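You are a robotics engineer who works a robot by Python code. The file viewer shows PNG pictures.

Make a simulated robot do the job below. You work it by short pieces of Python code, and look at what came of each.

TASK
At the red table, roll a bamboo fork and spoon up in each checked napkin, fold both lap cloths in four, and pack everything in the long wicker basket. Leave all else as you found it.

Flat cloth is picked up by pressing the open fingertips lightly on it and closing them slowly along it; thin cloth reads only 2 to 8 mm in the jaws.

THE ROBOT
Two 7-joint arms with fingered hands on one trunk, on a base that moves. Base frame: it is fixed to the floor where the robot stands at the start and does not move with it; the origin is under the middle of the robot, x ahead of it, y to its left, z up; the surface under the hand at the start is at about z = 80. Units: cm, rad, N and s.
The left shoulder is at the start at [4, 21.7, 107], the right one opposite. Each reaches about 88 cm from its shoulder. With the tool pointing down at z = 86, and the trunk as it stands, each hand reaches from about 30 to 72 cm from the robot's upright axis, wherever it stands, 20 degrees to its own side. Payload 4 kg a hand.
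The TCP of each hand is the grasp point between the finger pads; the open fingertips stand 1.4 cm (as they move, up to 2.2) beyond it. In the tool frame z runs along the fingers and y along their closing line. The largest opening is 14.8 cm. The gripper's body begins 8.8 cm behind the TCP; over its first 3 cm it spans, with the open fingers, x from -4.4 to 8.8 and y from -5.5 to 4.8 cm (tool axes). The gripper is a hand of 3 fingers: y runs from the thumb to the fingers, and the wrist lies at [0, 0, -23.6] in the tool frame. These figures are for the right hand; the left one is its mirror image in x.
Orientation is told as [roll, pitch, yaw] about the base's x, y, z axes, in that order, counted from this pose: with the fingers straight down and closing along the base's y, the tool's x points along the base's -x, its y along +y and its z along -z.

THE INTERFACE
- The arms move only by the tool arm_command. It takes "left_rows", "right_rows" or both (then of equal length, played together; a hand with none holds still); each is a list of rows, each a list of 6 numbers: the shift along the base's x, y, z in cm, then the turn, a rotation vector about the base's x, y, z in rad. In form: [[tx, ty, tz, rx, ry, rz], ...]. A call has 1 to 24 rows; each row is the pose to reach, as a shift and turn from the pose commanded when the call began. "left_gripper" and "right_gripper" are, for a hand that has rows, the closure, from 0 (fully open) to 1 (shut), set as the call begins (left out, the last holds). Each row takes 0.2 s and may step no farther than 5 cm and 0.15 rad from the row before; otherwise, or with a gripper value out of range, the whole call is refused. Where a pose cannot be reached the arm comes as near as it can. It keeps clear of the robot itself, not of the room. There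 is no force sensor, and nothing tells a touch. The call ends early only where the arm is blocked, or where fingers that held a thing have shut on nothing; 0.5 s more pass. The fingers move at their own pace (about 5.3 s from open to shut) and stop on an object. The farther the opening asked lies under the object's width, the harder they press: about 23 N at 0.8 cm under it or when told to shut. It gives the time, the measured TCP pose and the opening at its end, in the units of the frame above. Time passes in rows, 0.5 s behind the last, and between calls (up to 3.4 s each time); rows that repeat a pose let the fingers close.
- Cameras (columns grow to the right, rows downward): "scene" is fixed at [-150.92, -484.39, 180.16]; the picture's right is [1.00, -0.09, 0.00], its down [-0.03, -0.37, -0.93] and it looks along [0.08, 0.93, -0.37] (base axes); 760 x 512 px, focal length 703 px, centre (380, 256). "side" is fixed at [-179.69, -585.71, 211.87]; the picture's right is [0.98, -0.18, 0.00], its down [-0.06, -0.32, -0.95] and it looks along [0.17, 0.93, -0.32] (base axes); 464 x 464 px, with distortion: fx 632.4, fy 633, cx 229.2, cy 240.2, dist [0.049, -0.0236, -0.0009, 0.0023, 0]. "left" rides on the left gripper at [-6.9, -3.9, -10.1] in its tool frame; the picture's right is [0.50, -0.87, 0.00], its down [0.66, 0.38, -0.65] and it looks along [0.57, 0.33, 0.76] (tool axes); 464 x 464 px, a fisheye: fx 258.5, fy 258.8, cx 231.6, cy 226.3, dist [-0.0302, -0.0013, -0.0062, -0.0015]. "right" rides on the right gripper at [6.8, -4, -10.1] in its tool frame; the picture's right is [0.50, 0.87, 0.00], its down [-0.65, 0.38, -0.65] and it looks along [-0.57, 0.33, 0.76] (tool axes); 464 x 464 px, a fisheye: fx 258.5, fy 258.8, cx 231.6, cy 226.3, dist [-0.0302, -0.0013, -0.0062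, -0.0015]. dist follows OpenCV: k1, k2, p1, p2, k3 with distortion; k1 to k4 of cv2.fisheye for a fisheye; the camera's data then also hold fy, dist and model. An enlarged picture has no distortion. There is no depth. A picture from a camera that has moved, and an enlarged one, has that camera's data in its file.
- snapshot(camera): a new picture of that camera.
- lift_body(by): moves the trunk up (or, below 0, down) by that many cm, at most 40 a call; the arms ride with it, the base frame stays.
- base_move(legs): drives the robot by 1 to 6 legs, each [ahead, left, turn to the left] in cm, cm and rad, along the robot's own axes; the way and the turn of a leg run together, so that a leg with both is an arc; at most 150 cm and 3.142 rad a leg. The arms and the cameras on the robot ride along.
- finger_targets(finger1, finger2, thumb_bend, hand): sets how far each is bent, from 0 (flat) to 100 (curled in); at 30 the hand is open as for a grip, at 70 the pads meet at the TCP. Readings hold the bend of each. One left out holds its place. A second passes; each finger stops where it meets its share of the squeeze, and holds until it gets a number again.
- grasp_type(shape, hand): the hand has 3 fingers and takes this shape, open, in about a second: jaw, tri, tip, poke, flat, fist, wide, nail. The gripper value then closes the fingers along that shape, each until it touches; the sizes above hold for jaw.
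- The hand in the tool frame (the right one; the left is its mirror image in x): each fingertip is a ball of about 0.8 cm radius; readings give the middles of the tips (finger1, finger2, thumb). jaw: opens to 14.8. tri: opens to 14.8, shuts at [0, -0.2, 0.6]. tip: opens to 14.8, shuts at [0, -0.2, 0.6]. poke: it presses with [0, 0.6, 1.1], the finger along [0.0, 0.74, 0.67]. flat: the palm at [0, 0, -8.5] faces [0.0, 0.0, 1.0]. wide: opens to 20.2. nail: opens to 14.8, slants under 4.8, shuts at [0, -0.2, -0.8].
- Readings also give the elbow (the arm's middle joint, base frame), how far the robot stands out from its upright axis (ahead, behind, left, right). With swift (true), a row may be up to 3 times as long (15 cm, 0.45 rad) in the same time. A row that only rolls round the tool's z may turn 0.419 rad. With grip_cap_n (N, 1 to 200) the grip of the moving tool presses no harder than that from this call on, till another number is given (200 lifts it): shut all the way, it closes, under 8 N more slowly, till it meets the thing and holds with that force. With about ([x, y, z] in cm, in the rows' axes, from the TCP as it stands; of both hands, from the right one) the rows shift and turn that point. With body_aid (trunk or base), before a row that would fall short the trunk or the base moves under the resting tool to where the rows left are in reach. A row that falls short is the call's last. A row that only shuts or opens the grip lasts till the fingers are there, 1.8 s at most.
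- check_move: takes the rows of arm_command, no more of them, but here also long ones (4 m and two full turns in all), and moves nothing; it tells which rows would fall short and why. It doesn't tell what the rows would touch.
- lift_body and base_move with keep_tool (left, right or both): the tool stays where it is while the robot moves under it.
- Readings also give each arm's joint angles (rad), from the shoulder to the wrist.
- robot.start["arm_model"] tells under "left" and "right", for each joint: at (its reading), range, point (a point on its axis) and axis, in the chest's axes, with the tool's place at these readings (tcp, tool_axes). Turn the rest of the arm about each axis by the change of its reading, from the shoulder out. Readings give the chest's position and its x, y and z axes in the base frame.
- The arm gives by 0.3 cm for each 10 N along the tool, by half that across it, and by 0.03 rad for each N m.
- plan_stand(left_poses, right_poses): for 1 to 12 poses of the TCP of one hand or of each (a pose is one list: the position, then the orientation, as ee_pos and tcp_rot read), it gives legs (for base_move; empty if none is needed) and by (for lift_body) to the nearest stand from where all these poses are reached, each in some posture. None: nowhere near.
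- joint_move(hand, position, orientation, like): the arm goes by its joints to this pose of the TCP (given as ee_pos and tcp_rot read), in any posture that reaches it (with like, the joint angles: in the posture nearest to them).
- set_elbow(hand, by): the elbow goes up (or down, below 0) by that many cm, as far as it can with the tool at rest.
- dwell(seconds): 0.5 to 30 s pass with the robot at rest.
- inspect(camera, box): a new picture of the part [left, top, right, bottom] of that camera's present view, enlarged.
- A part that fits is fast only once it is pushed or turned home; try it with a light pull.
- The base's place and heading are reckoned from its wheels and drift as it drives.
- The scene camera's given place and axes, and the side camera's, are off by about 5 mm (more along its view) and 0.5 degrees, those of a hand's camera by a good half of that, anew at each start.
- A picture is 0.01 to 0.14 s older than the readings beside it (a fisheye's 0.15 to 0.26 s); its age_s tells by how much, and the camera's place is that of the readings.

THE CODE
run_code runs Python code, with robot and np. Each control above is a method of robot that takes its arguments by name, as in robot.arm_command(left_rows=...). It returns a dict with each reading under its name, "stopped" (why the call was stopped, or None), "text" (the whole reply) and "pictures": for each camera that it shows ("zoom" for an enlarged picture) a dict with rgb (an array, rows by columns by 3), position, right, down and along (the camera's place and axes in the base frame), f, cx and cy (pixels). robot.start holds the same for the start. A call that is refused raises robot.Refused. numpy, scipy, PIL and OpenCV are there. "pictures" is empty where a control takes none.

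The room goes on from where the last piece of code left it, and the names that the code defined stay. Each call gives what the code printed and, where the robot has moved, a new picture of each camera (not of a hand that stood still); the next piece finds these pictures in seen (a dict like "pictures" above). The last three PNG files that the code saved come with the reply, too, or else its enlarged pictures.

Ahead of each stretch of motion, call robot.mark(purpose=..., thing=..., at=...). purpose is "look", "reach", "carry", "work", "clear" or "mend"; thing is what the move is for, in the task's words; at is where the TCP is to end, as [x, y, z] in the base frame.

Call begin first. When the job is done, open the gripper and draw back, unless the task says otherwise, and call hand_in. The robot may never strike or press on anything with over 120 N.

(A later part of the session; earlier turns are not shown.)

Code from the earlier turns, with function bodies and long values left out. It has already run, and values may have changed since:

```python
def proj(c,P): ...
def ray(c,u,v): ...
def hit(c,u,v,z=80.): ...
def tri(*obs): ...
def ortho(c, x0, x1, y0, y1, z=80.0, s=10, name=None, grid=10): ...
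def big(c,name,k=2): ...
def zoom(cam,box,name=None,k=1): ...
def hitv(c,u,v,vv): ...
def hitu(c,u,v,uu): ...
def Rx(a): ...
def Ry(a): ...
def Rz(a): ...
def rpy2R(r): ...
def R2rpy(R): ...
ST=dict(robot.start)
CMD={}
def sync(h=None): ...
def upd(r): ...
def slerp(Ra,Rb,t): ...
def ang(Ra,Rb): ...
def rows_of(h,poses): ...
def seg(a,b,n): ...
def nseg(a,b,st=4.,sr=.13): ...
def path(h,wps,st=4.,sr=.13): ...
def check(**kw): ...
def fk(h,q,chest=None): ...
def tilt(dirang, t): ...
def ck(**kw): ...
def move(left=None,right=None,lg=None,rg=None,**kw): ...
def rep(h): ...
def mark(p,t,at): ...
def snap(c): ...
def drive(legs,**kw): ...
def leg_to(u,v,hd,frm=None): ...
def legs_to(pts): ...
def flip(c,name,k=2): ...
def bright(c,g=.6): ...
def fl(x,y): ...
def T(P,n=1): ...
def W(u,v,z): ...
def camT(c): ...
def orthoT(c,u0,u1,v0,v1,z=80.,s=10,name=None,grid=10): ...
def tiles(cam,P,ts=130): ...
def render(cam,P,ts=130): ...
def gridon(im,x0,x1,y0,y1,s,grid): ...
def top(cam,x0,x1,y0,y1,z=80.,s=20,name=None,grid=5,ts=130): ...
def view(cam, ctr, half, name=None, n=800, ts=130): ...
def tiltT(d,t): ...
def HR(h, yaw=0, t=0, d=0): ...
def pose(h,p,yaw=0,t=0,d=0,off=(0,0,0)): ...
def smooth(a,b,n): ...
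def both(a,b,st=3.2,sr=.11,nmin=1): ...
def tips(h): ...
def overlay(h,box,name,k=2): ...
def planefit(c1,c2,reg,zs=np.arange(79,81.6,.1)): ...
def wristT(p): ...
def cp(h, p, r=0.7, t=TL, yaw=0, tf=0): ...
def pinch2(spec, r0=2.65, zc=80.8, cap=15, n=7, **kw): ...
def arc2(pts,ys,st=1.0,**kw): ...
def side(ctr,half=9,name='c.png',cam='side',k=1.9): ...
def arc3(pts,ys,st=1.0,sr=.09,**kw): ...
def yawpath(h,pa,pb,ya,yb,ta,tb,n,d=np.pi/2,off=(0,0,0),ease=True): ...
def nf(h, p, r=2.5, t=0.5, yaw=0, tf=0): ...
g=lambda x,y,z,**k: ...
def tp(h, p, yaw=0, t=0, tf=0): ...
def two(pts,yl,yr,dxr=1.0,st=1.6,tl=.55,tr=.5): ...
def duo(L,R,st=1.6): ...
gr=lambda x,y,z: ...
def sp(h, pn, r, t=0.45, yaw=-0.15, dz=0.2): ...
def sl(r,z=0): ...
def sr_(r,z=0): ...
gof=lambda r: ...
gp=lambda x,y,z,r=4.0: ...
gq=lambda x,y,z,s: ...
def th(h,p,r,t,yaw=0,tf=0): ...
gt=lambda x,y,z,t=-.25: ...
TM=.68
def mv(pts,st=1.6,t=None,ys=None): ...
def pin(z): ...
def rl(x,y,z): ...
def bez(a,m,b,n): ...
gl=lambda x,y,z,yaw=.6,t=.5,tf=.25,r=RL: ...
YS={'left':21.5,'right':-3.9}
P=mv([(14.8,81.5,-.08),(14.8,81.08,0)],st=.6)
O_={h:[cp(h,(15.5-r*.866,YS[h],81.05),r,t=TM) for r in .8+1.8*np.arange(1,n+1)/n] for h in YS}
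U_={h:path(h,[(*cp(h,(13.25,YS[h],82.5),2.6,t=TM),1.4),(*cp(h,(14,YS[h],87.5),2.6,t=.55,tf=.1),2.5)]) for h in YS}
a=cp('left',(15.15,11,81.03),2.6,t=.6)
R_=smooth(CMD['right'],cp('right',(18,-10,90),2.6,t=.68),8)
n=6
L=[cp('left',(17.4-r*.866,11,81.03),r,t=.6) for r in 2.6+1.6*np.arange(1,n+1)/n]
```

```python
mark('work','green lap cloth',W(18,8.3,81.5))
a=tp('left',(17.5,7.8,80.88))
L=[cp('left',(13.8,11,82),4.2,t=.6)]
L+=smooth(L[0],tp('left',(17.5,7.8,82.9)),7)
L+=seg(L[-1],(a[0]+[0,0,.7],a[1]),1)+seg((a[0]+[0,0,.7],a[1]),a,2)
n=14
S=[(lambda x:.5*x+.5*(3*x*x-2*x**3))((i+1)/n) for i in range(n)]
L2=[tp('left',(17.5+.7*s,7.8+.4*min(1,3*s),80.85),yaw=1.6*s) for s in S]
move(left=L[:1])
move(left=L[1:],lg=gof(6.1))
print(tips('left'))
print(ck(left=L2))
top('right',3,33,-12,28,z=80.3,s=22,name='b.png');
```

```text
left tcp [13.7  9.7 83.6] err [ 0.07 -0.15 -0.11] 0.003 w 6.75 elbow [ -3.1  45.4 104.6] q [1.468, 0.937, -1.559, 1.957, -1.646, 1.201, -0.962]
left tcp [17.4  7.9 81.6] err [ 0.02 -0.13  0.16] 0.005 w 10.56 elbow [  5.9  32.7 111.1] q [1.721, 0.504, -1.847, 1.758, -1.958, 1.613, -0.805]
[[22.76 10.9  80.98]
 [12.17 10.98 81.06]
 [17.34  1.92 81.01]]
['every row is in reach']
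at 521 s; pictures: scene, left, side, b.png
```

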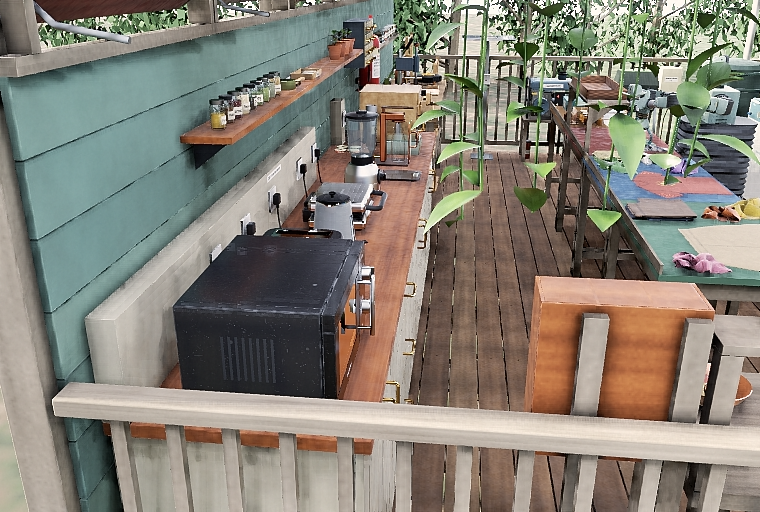

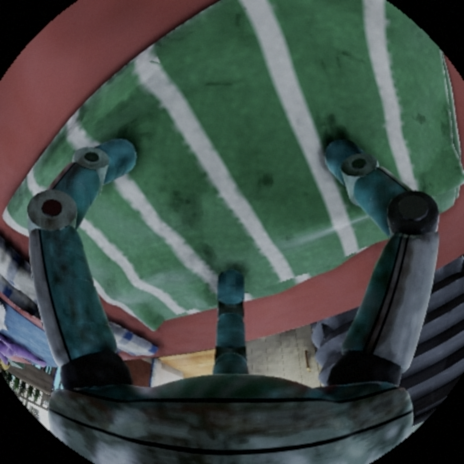

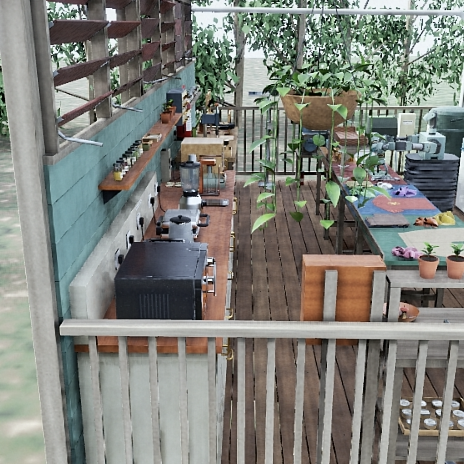

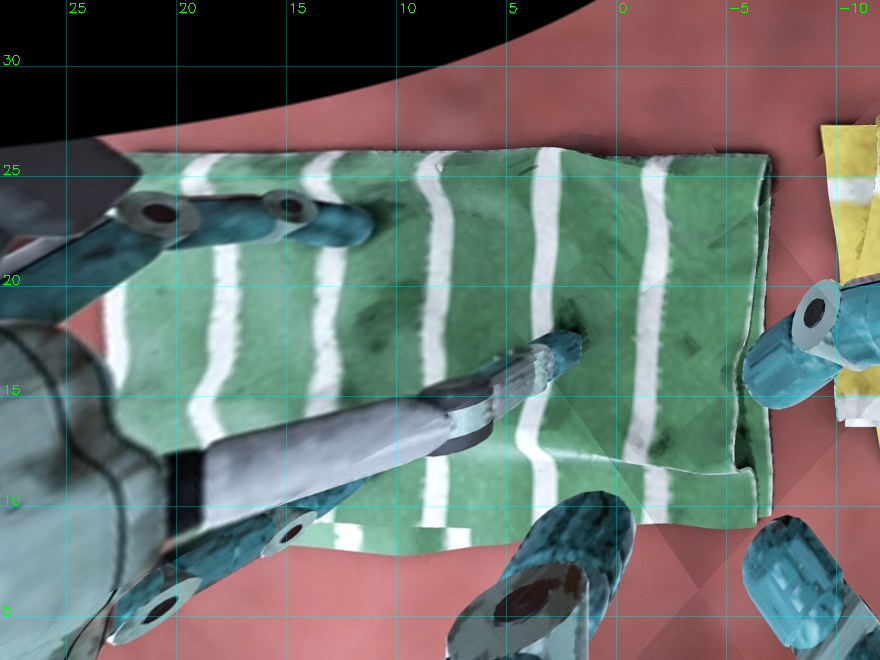

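```python
move(left=L2)
print(tips('left'))
top('left',0,36,-10,30,z=80.3,s=22,name='a.png');top('right',0,36,-12,28,z=80.3,s=22,name='b.png');side((17,10,82),17,'c.png');
```

```text
left tcp [18.2  8.2 81.6] err [ 0.02 -0.03  0.18] 0.008 w 10.58 elbow [  5.9  33.3 107.7] q [1.602, 0.524, -1.672, 1.728, -2.112, 1.789, 0.691]
[[14.93 13.53 81.04]
 [15.17  2.94 81.07]
 [24.18  8.26 80.98]]
at 524 s; pictures: scene, left, side, a.png, b.png, c.png
```

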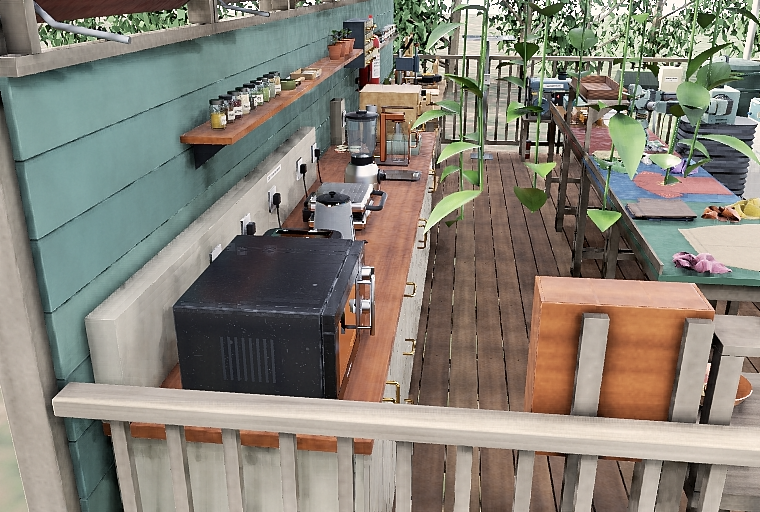

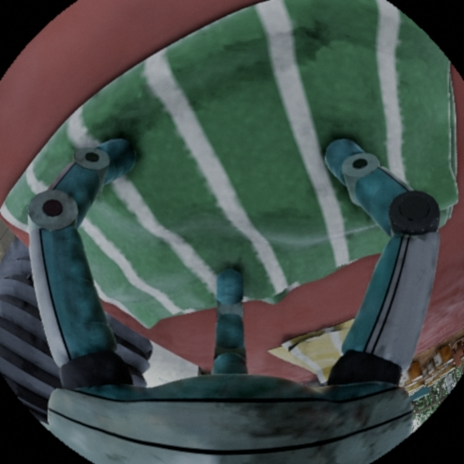

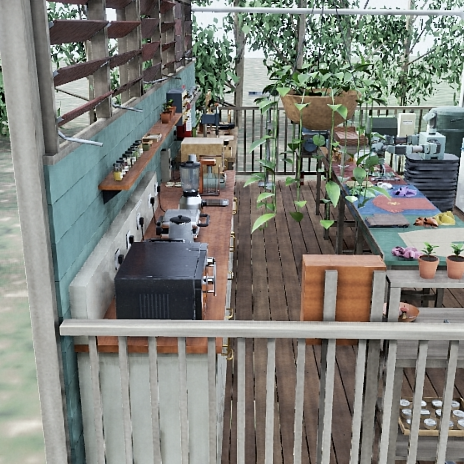

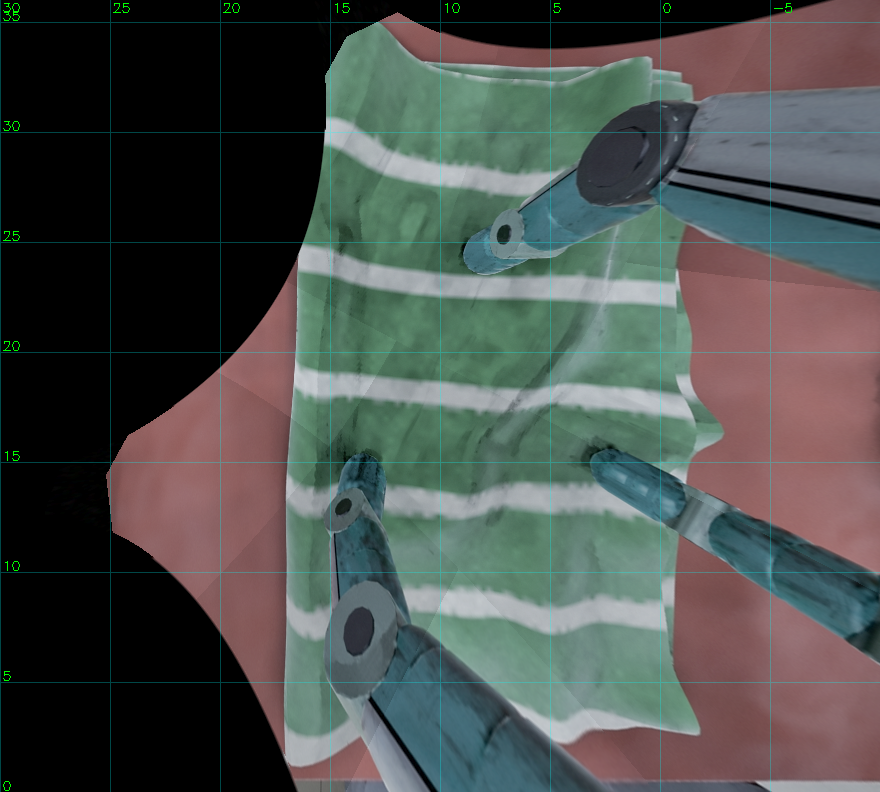

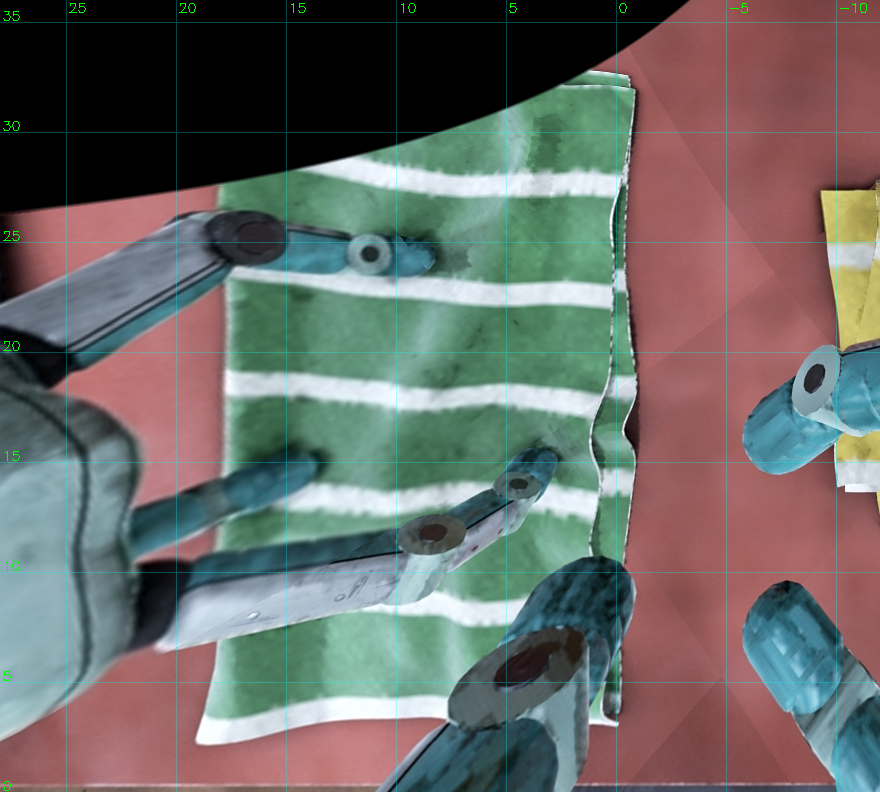

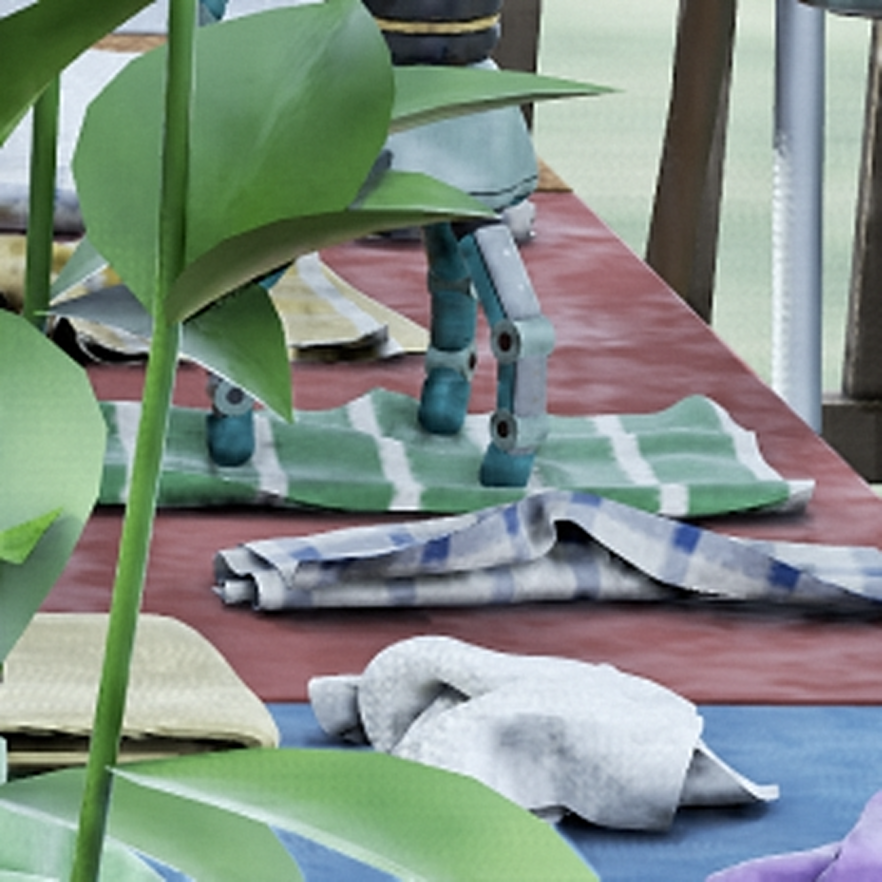

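```python
YS={'left':14.1,'right':2.1};XS={'left':17.9,'right':17.6}
mark('reach','green lap cloth',W(17.8,8,84))
up=tp('left',(18.2,8.2,83.2),yaw=1.6)
move(left=seg(CMD['left'],up,2))
aL=cp('left',(XS['left'],YS['left'],83.2),3.4,t=TM);aR=cp('right',(XS['right'],YS['right'],83.2),3.4,t=TM)
L=smooth(CMD['left'],aL,16)
L=[(p+np.array([0,0,2.0*np.sin(np.pi*(i+1)/16)]),R) for i,(p,R) in enumerate(L)]
R_=[CMD['right']]*6+smooth(CMD['right'],aR,10)
print(ck(left=L,right=R_))
move(left=L,right=R_,lg=gof(3.4),rg=gof(3.4))
print(tips('left'),tips('right'))
top('left',0,36,-10,30,z=80.3,s=22,name='a.png');top('right',0,36,-12,28,z=80.3,s=22,name='b.png');
```

```text
left tcp [18.2  8.3 83.8] err [ 0.02 -0.11 -0.03] 0.006 w 10.58 elbow [  5.8  33.4 109.1] q [1.642, 0.527, -1.663, 1.733, -2.087, 1.82, 0.679]
['every row is in reach']
left tcp [17.8 13.3 84.6] err [ 0.02 -0.19 -0.09] 0.003 w 5.18 elbow [ -3.8  46.  103.5] q [1.412, 0.96, -1.461, 1.745, -1.513, 1.293, -1.26]
right tcp [17.5  3.1 84.7] err [ 0.04 -0.11  0.  ] 0.006 w 5.32 elbow [  5.1 -36.5  98.4] q [1.3, 0.375, -1.292, 1.682, -1.951, 1.335, -0.75]
[[20.72 14.22 83.15]
 [14.86 14.36 83.08]
 [17.83 10.28 86.31]] [[20.41  2.15 83.2 ]
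 [14.68  2.19 83.23]
 [17.58  6.18 86.31]]
at 529 s; pictures: scene, right, left, side, a.png, b.png
```

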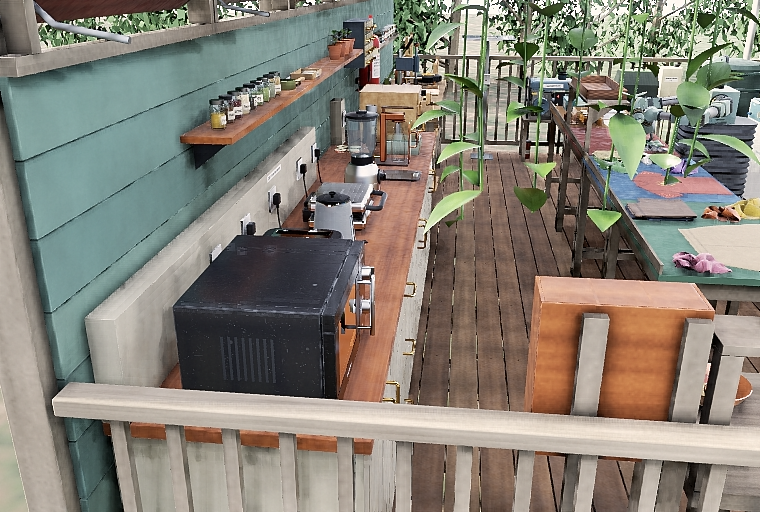

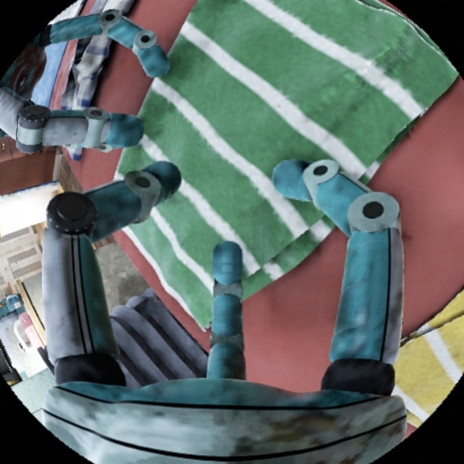

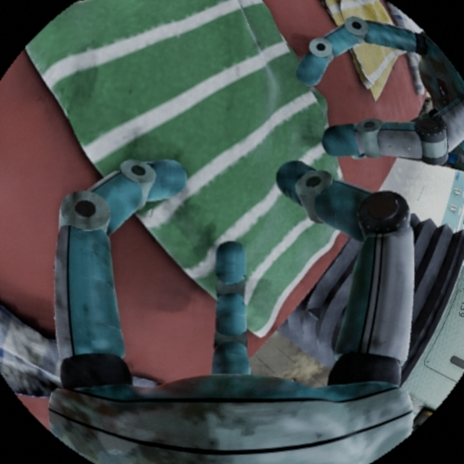

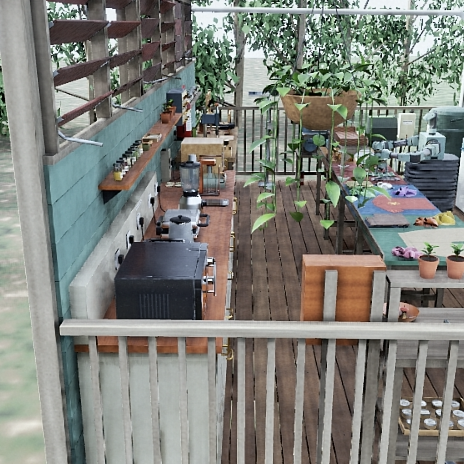

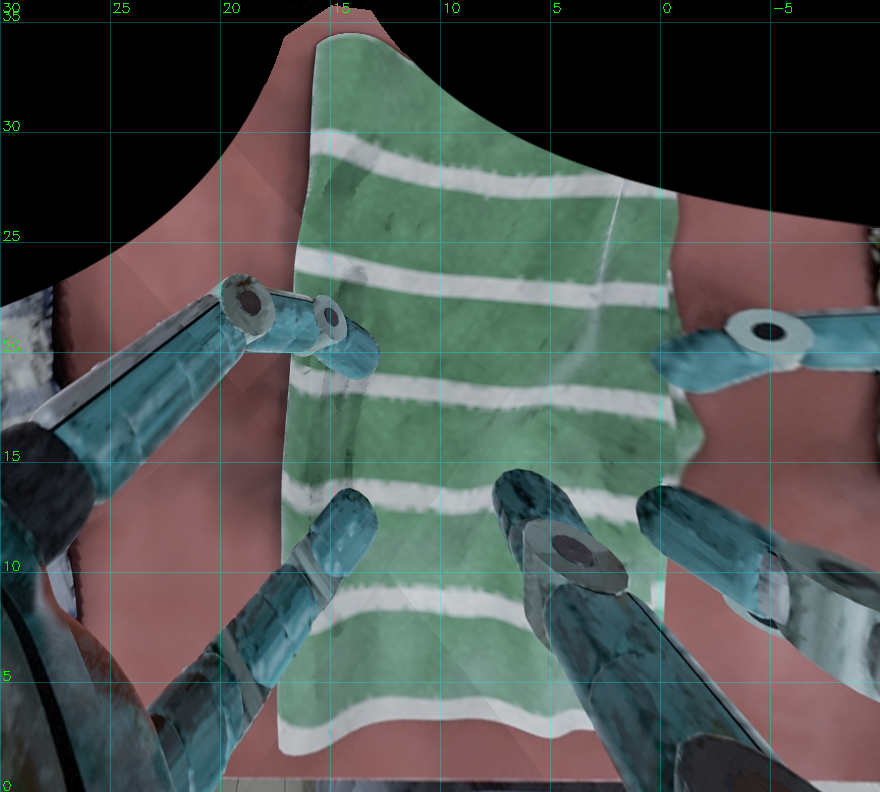

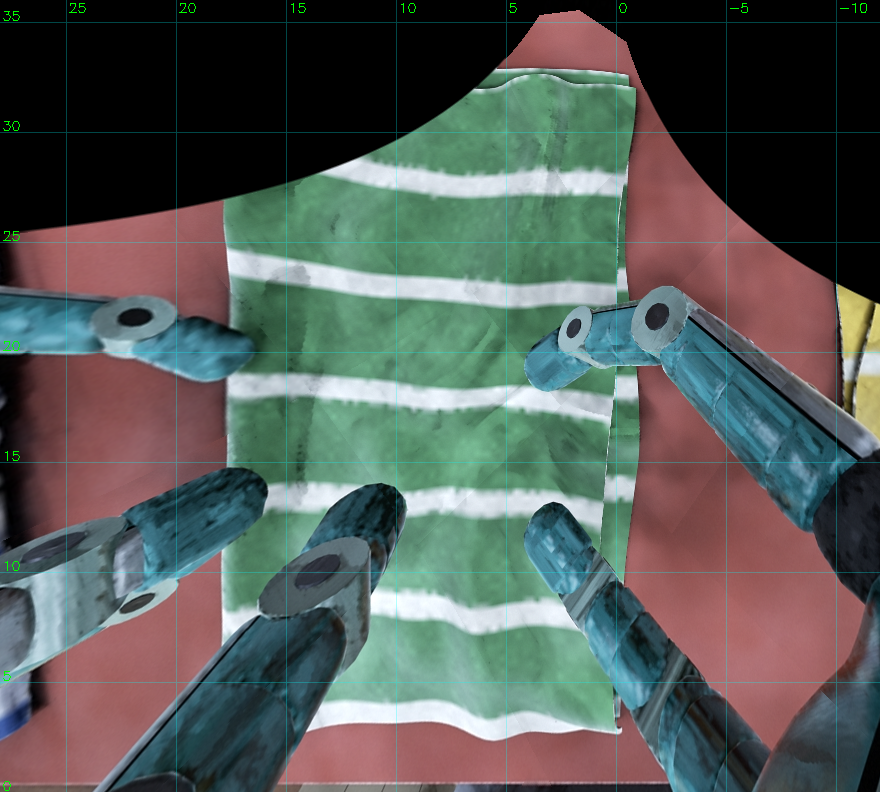

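```python
mark('reach','green lap cloth',W(18,8,81.7))
pinch2({'left':(18.15,14.0,0),'right':(17.8,2.2,0)},r0=3.4,zc=80.85,cap=15,n=10,t=TM)
for h in('left','right'):
    t_=tips(h);print(np.linalg.norm(t_[0]-t_[1]))
view('left',(18,10,81),10,'a.png');view('right',(18,6,81),10,'b.png');side((17,10,82),14,'c.png');
```

```text
left tcp [18.1 13.2 82.5] err [-0.   -0.2   0.14] 0.003 w 5.21 elbow [ -3.7  45.7 102.5] q [1.37, 0.948, -1.468, 1.723, -1.52, 1.258, -1.278]
right tcp [17.7  3.2 82.5] err [ 0.05 -0.1   0.12] 0.005 w 5.32 elbow [  4.9 -36.2  97.1] q [1.264, 0.37, -1.306, 1.66, -1.962, 1.304, -0.77]
left [[21.08 14.08 81.06]
 [15.11 14.22 80.97]
 [18.11 10.19 84.19]]
right [[20.61  2.23 80.97]
 [14.83  2.27 81.05]
 [17.77  6.27 84.08]]
left tcp [18.1 14.3 81.8] err [-0.   -0.24  0.26] 0.002 w 0.0 elbow [ -4.2  46.1 102.2] q [1.353, 0.963, -1.468, 1.707, -1.51, 1.258, -1.318]
right tcp [17.7  2.2 81.8] err [ 0.07 -0.12  0.25] 0.005 w 0.0 elbow [  4.5 -37.1  96.6] q [1.246, 0.396, -1.306, 1.669, -1.957, 1.292, -0.789]
left [[18.97 14.01 81.12]
 [17.27 14.11 81.05]
 [18.08 13.42 81.49]]
right [[18.26  2.48 81.09]
 [16.57  2.37 81.03]
 [17.72  3.21 81.64]]
1.7043767189210248
1.6946386045408044
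at 534 s; pictures: scene, right, left, side, a.png, b.png, c.png
```

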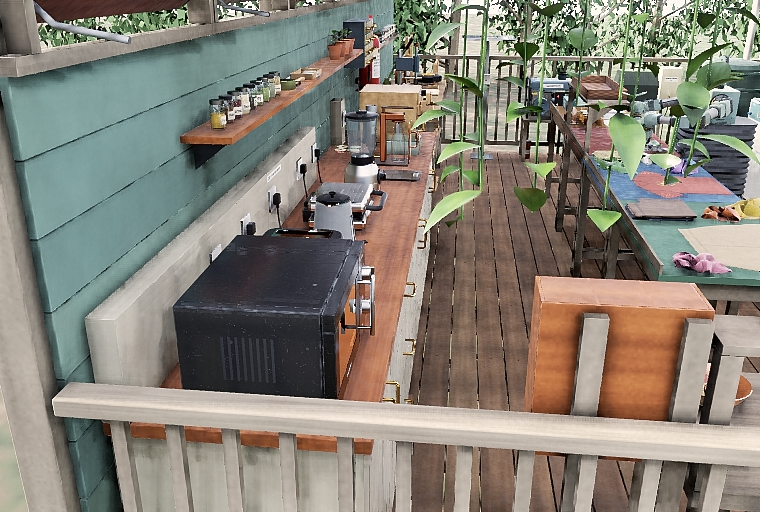

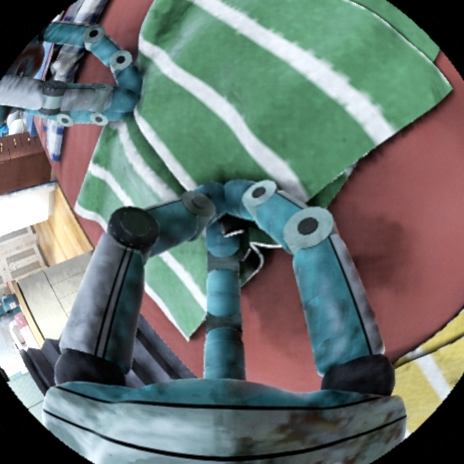

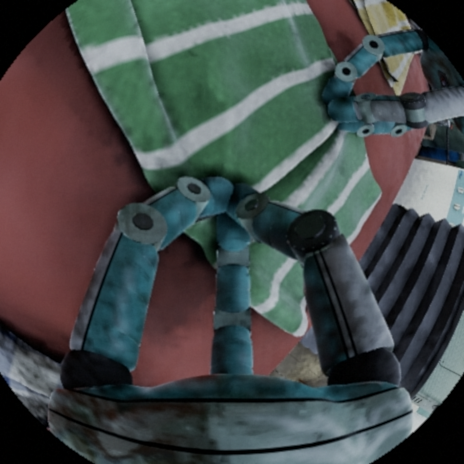

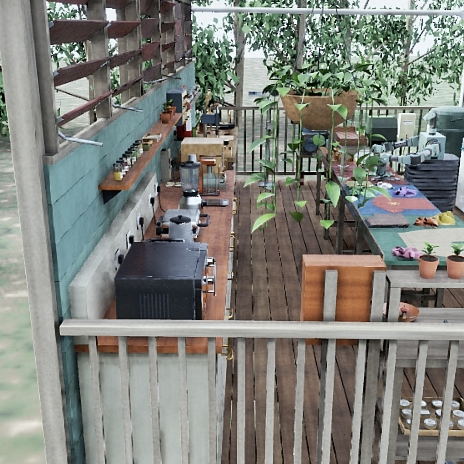

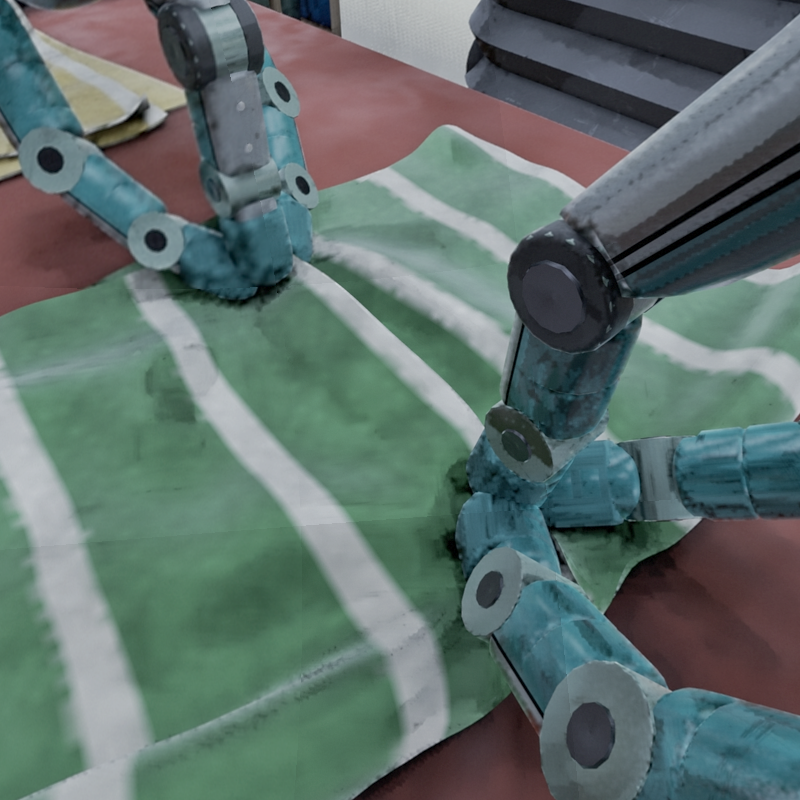

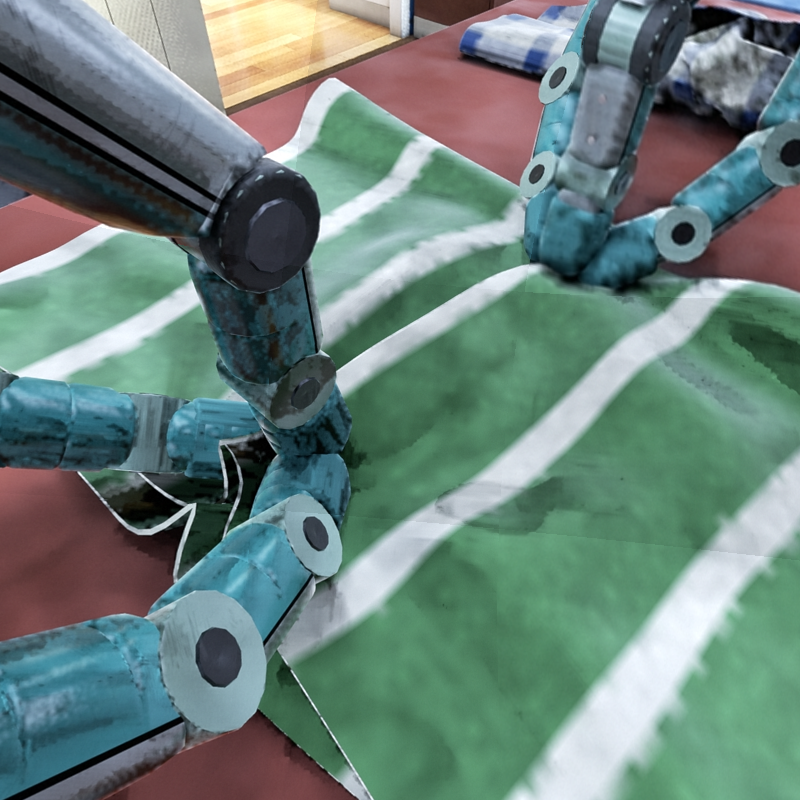

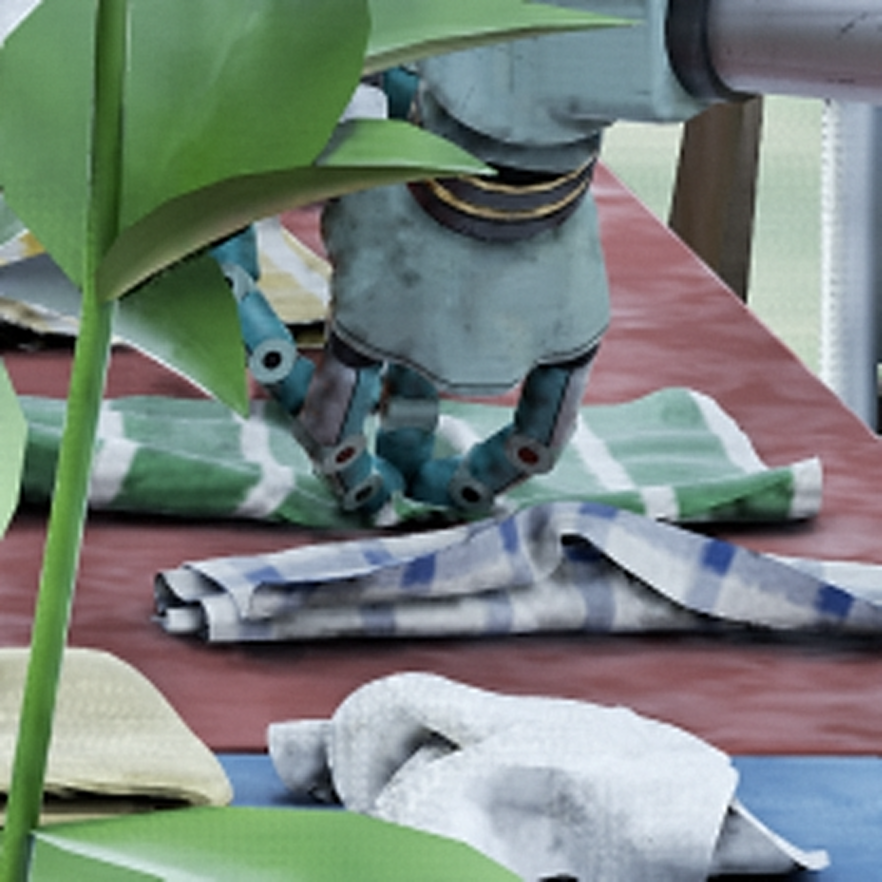

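```python
YS={'left':14.0,'right':2.2}
mark('work','green lap cloth',W(17.5,8,86.5))
move(**mv([(18,81.6,0),(17.9,83,0),(17.5,85.8,0)],st=1.0))
for h in('left','right'):
    t_=tips(h);print(t_,np.linalg.norm(t_[0]-t_[1]))
view('left',(18,13,83),8,'a.png');view('right',(18,3,83),8,'b.png');side((17,10,83),12,'c.png');
```

```text
left tcp [17.4 14.2 86.5] err [ 0.03 -0.19 -0.06] 0.004 w 0.0 elbow [ -4.4  46.7 104.3] q [1.436, 0.984, -1.442, 1.759, -1.51, 1.34, -1.269]
right tcp [17.4  2.2 86.5] err [ 0.06 -0.08 -0.01] 0.006 w 0.0 elbow [  5.1 -37.3  99.5] q [1.332, 0.4, -1.281, 1.703, -1.923, 1.356, -0.75]
[[18.15 14.03 85.68]
 [16.71 14.09 85.55]
 [17.4  13.6  86.12]] 1.4471005493745057
[[17.98  2.54 85.78]
 [16.35  2.3  85.68]
 [17.43  3.06 86.3 ]] 1.650605949341028
at 536 s; pictures: scene, right, left, side, a.png, b.png, c.png
```

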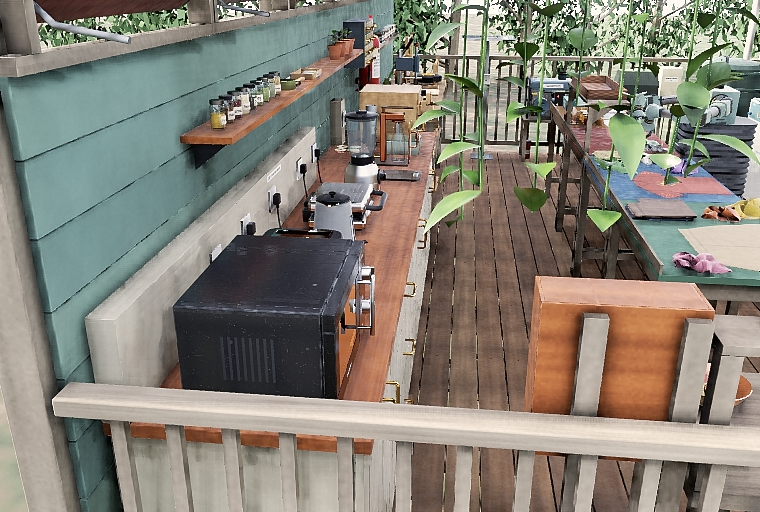

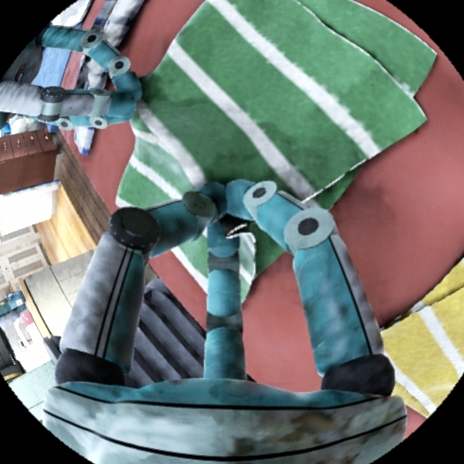

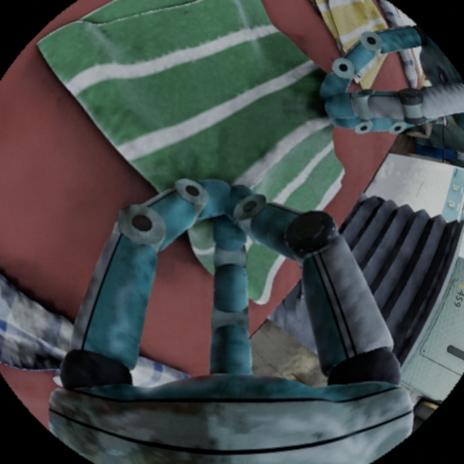

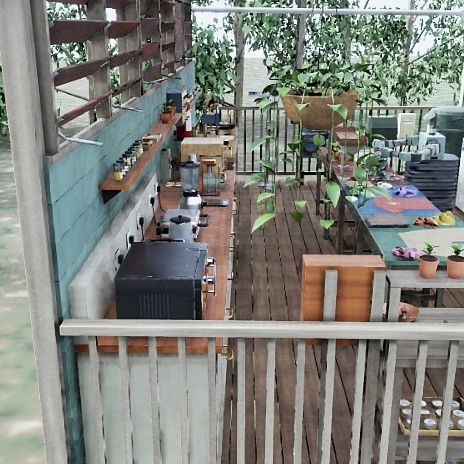

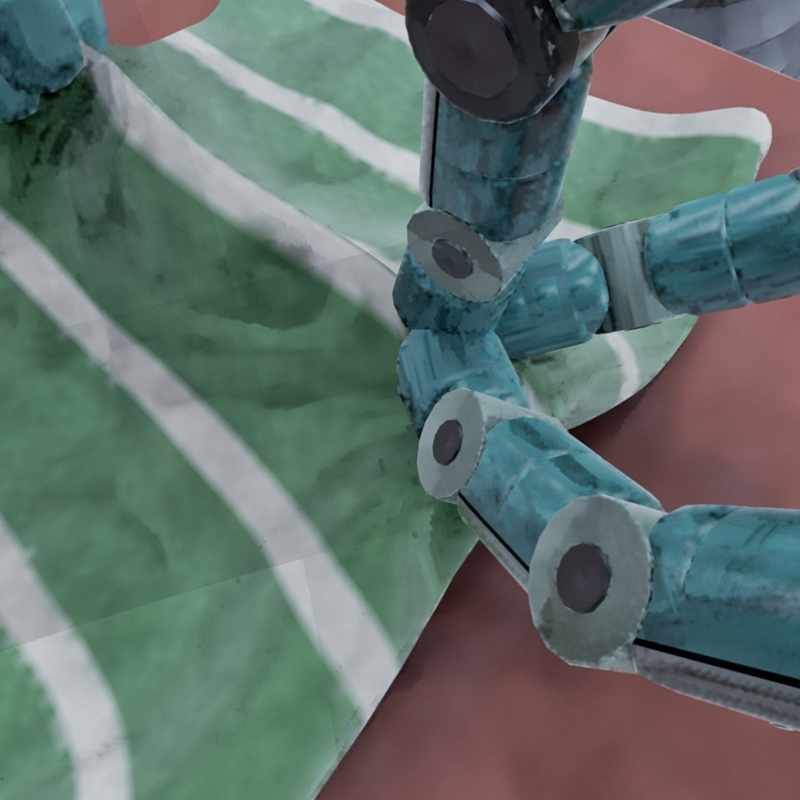

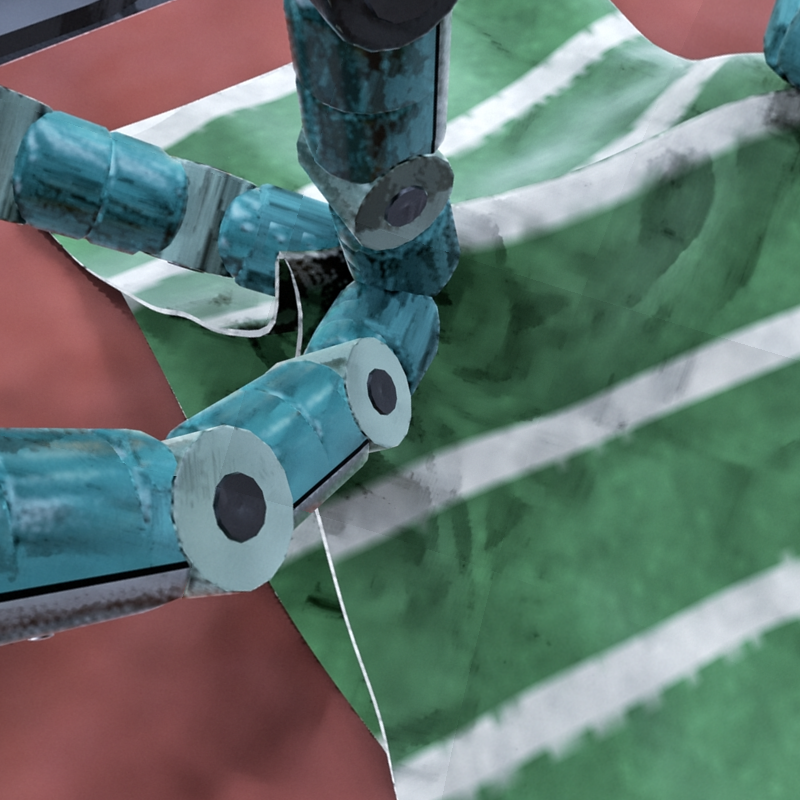

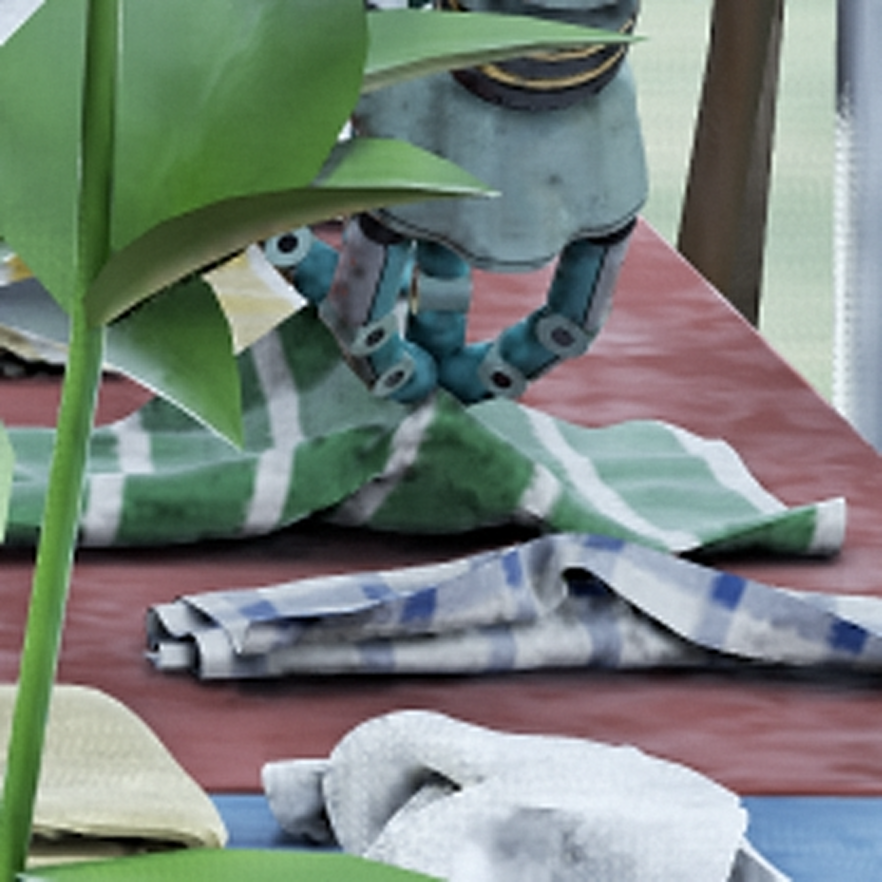

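```python
mark('mend','green lap cloth',W(18,8,82.5))
XS={'left':18.15,'right':17.85};YS={'left':14.2,'right':2.0}
D={h:path(h,[(*cp(h,(XS[h],YS[h],82.2),.8,t=.76),1.2),(*cp(h,(XS[h],YS[h],81.15),.8,t=.78),.55)]) for h in YS}
move(**D)
n=13
O_={h:[cp(h,(XS[h],YS[h],81.08),r,t=.78) for r in .8+3.5*np.arange(1,n+1)/n] for h in YS}
move(**O_,lg=gof(4.3),rg=gof(4.3))
print(tips('left'),tips('right'))
top('left',0,36,-10,30,z=80.3,s=22,name='a.png');top('right',0,36,-12,28,z=80.3,s=22,name='b.png');side((17,10,82),14,'c.png');
```

```text
left tcp [18.1 14.5 81.9] err [ 0.02 -0.19  0.08] 0.005 w 0.0 elbow [ -5.1  46.7 100.9] q [1.285, 0.986, -1.408, 1.672, -1.407, 1.239, -1.422]
right tcp [17.8  2.  81.9] err [ 0.01 -0.13  0.04] 0.004 w 0.0 elbow [  3.3 -38.2  94.6] q [1.176, 0.428, -1.237, 1.674, -1.911, 1.241, -0.848]
left tcp [18.2 13.4 83.2] err [-0.08 -0.29  0.16] 0.004 w 7.61 elbow [ -4.5  46.4 101.8] q [1.328, 0.976, -1.435, 1.698, -1.408, 1.218, -1.361]
right tcp [17.9  3.1 83.2] err [-0.01  0.01  0.21] 0.006 w 7.34 elbow [  4.  -37.3  95.4] q [1.206, 0.4, -1.237, 1.665, -1.913, 1.258, -0.824]
[[22.55 14.65 81.06]
 [13.76 14.71 81.02]
 [18.16  9.9  85.72]] [[21.65  1.93 81.21]
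 [13.69  1.71 81.04]
 [17.91  6.59 85.82]]
at 543 s; pictures: scene, right, left, side, a.png, b.png, c.png
```

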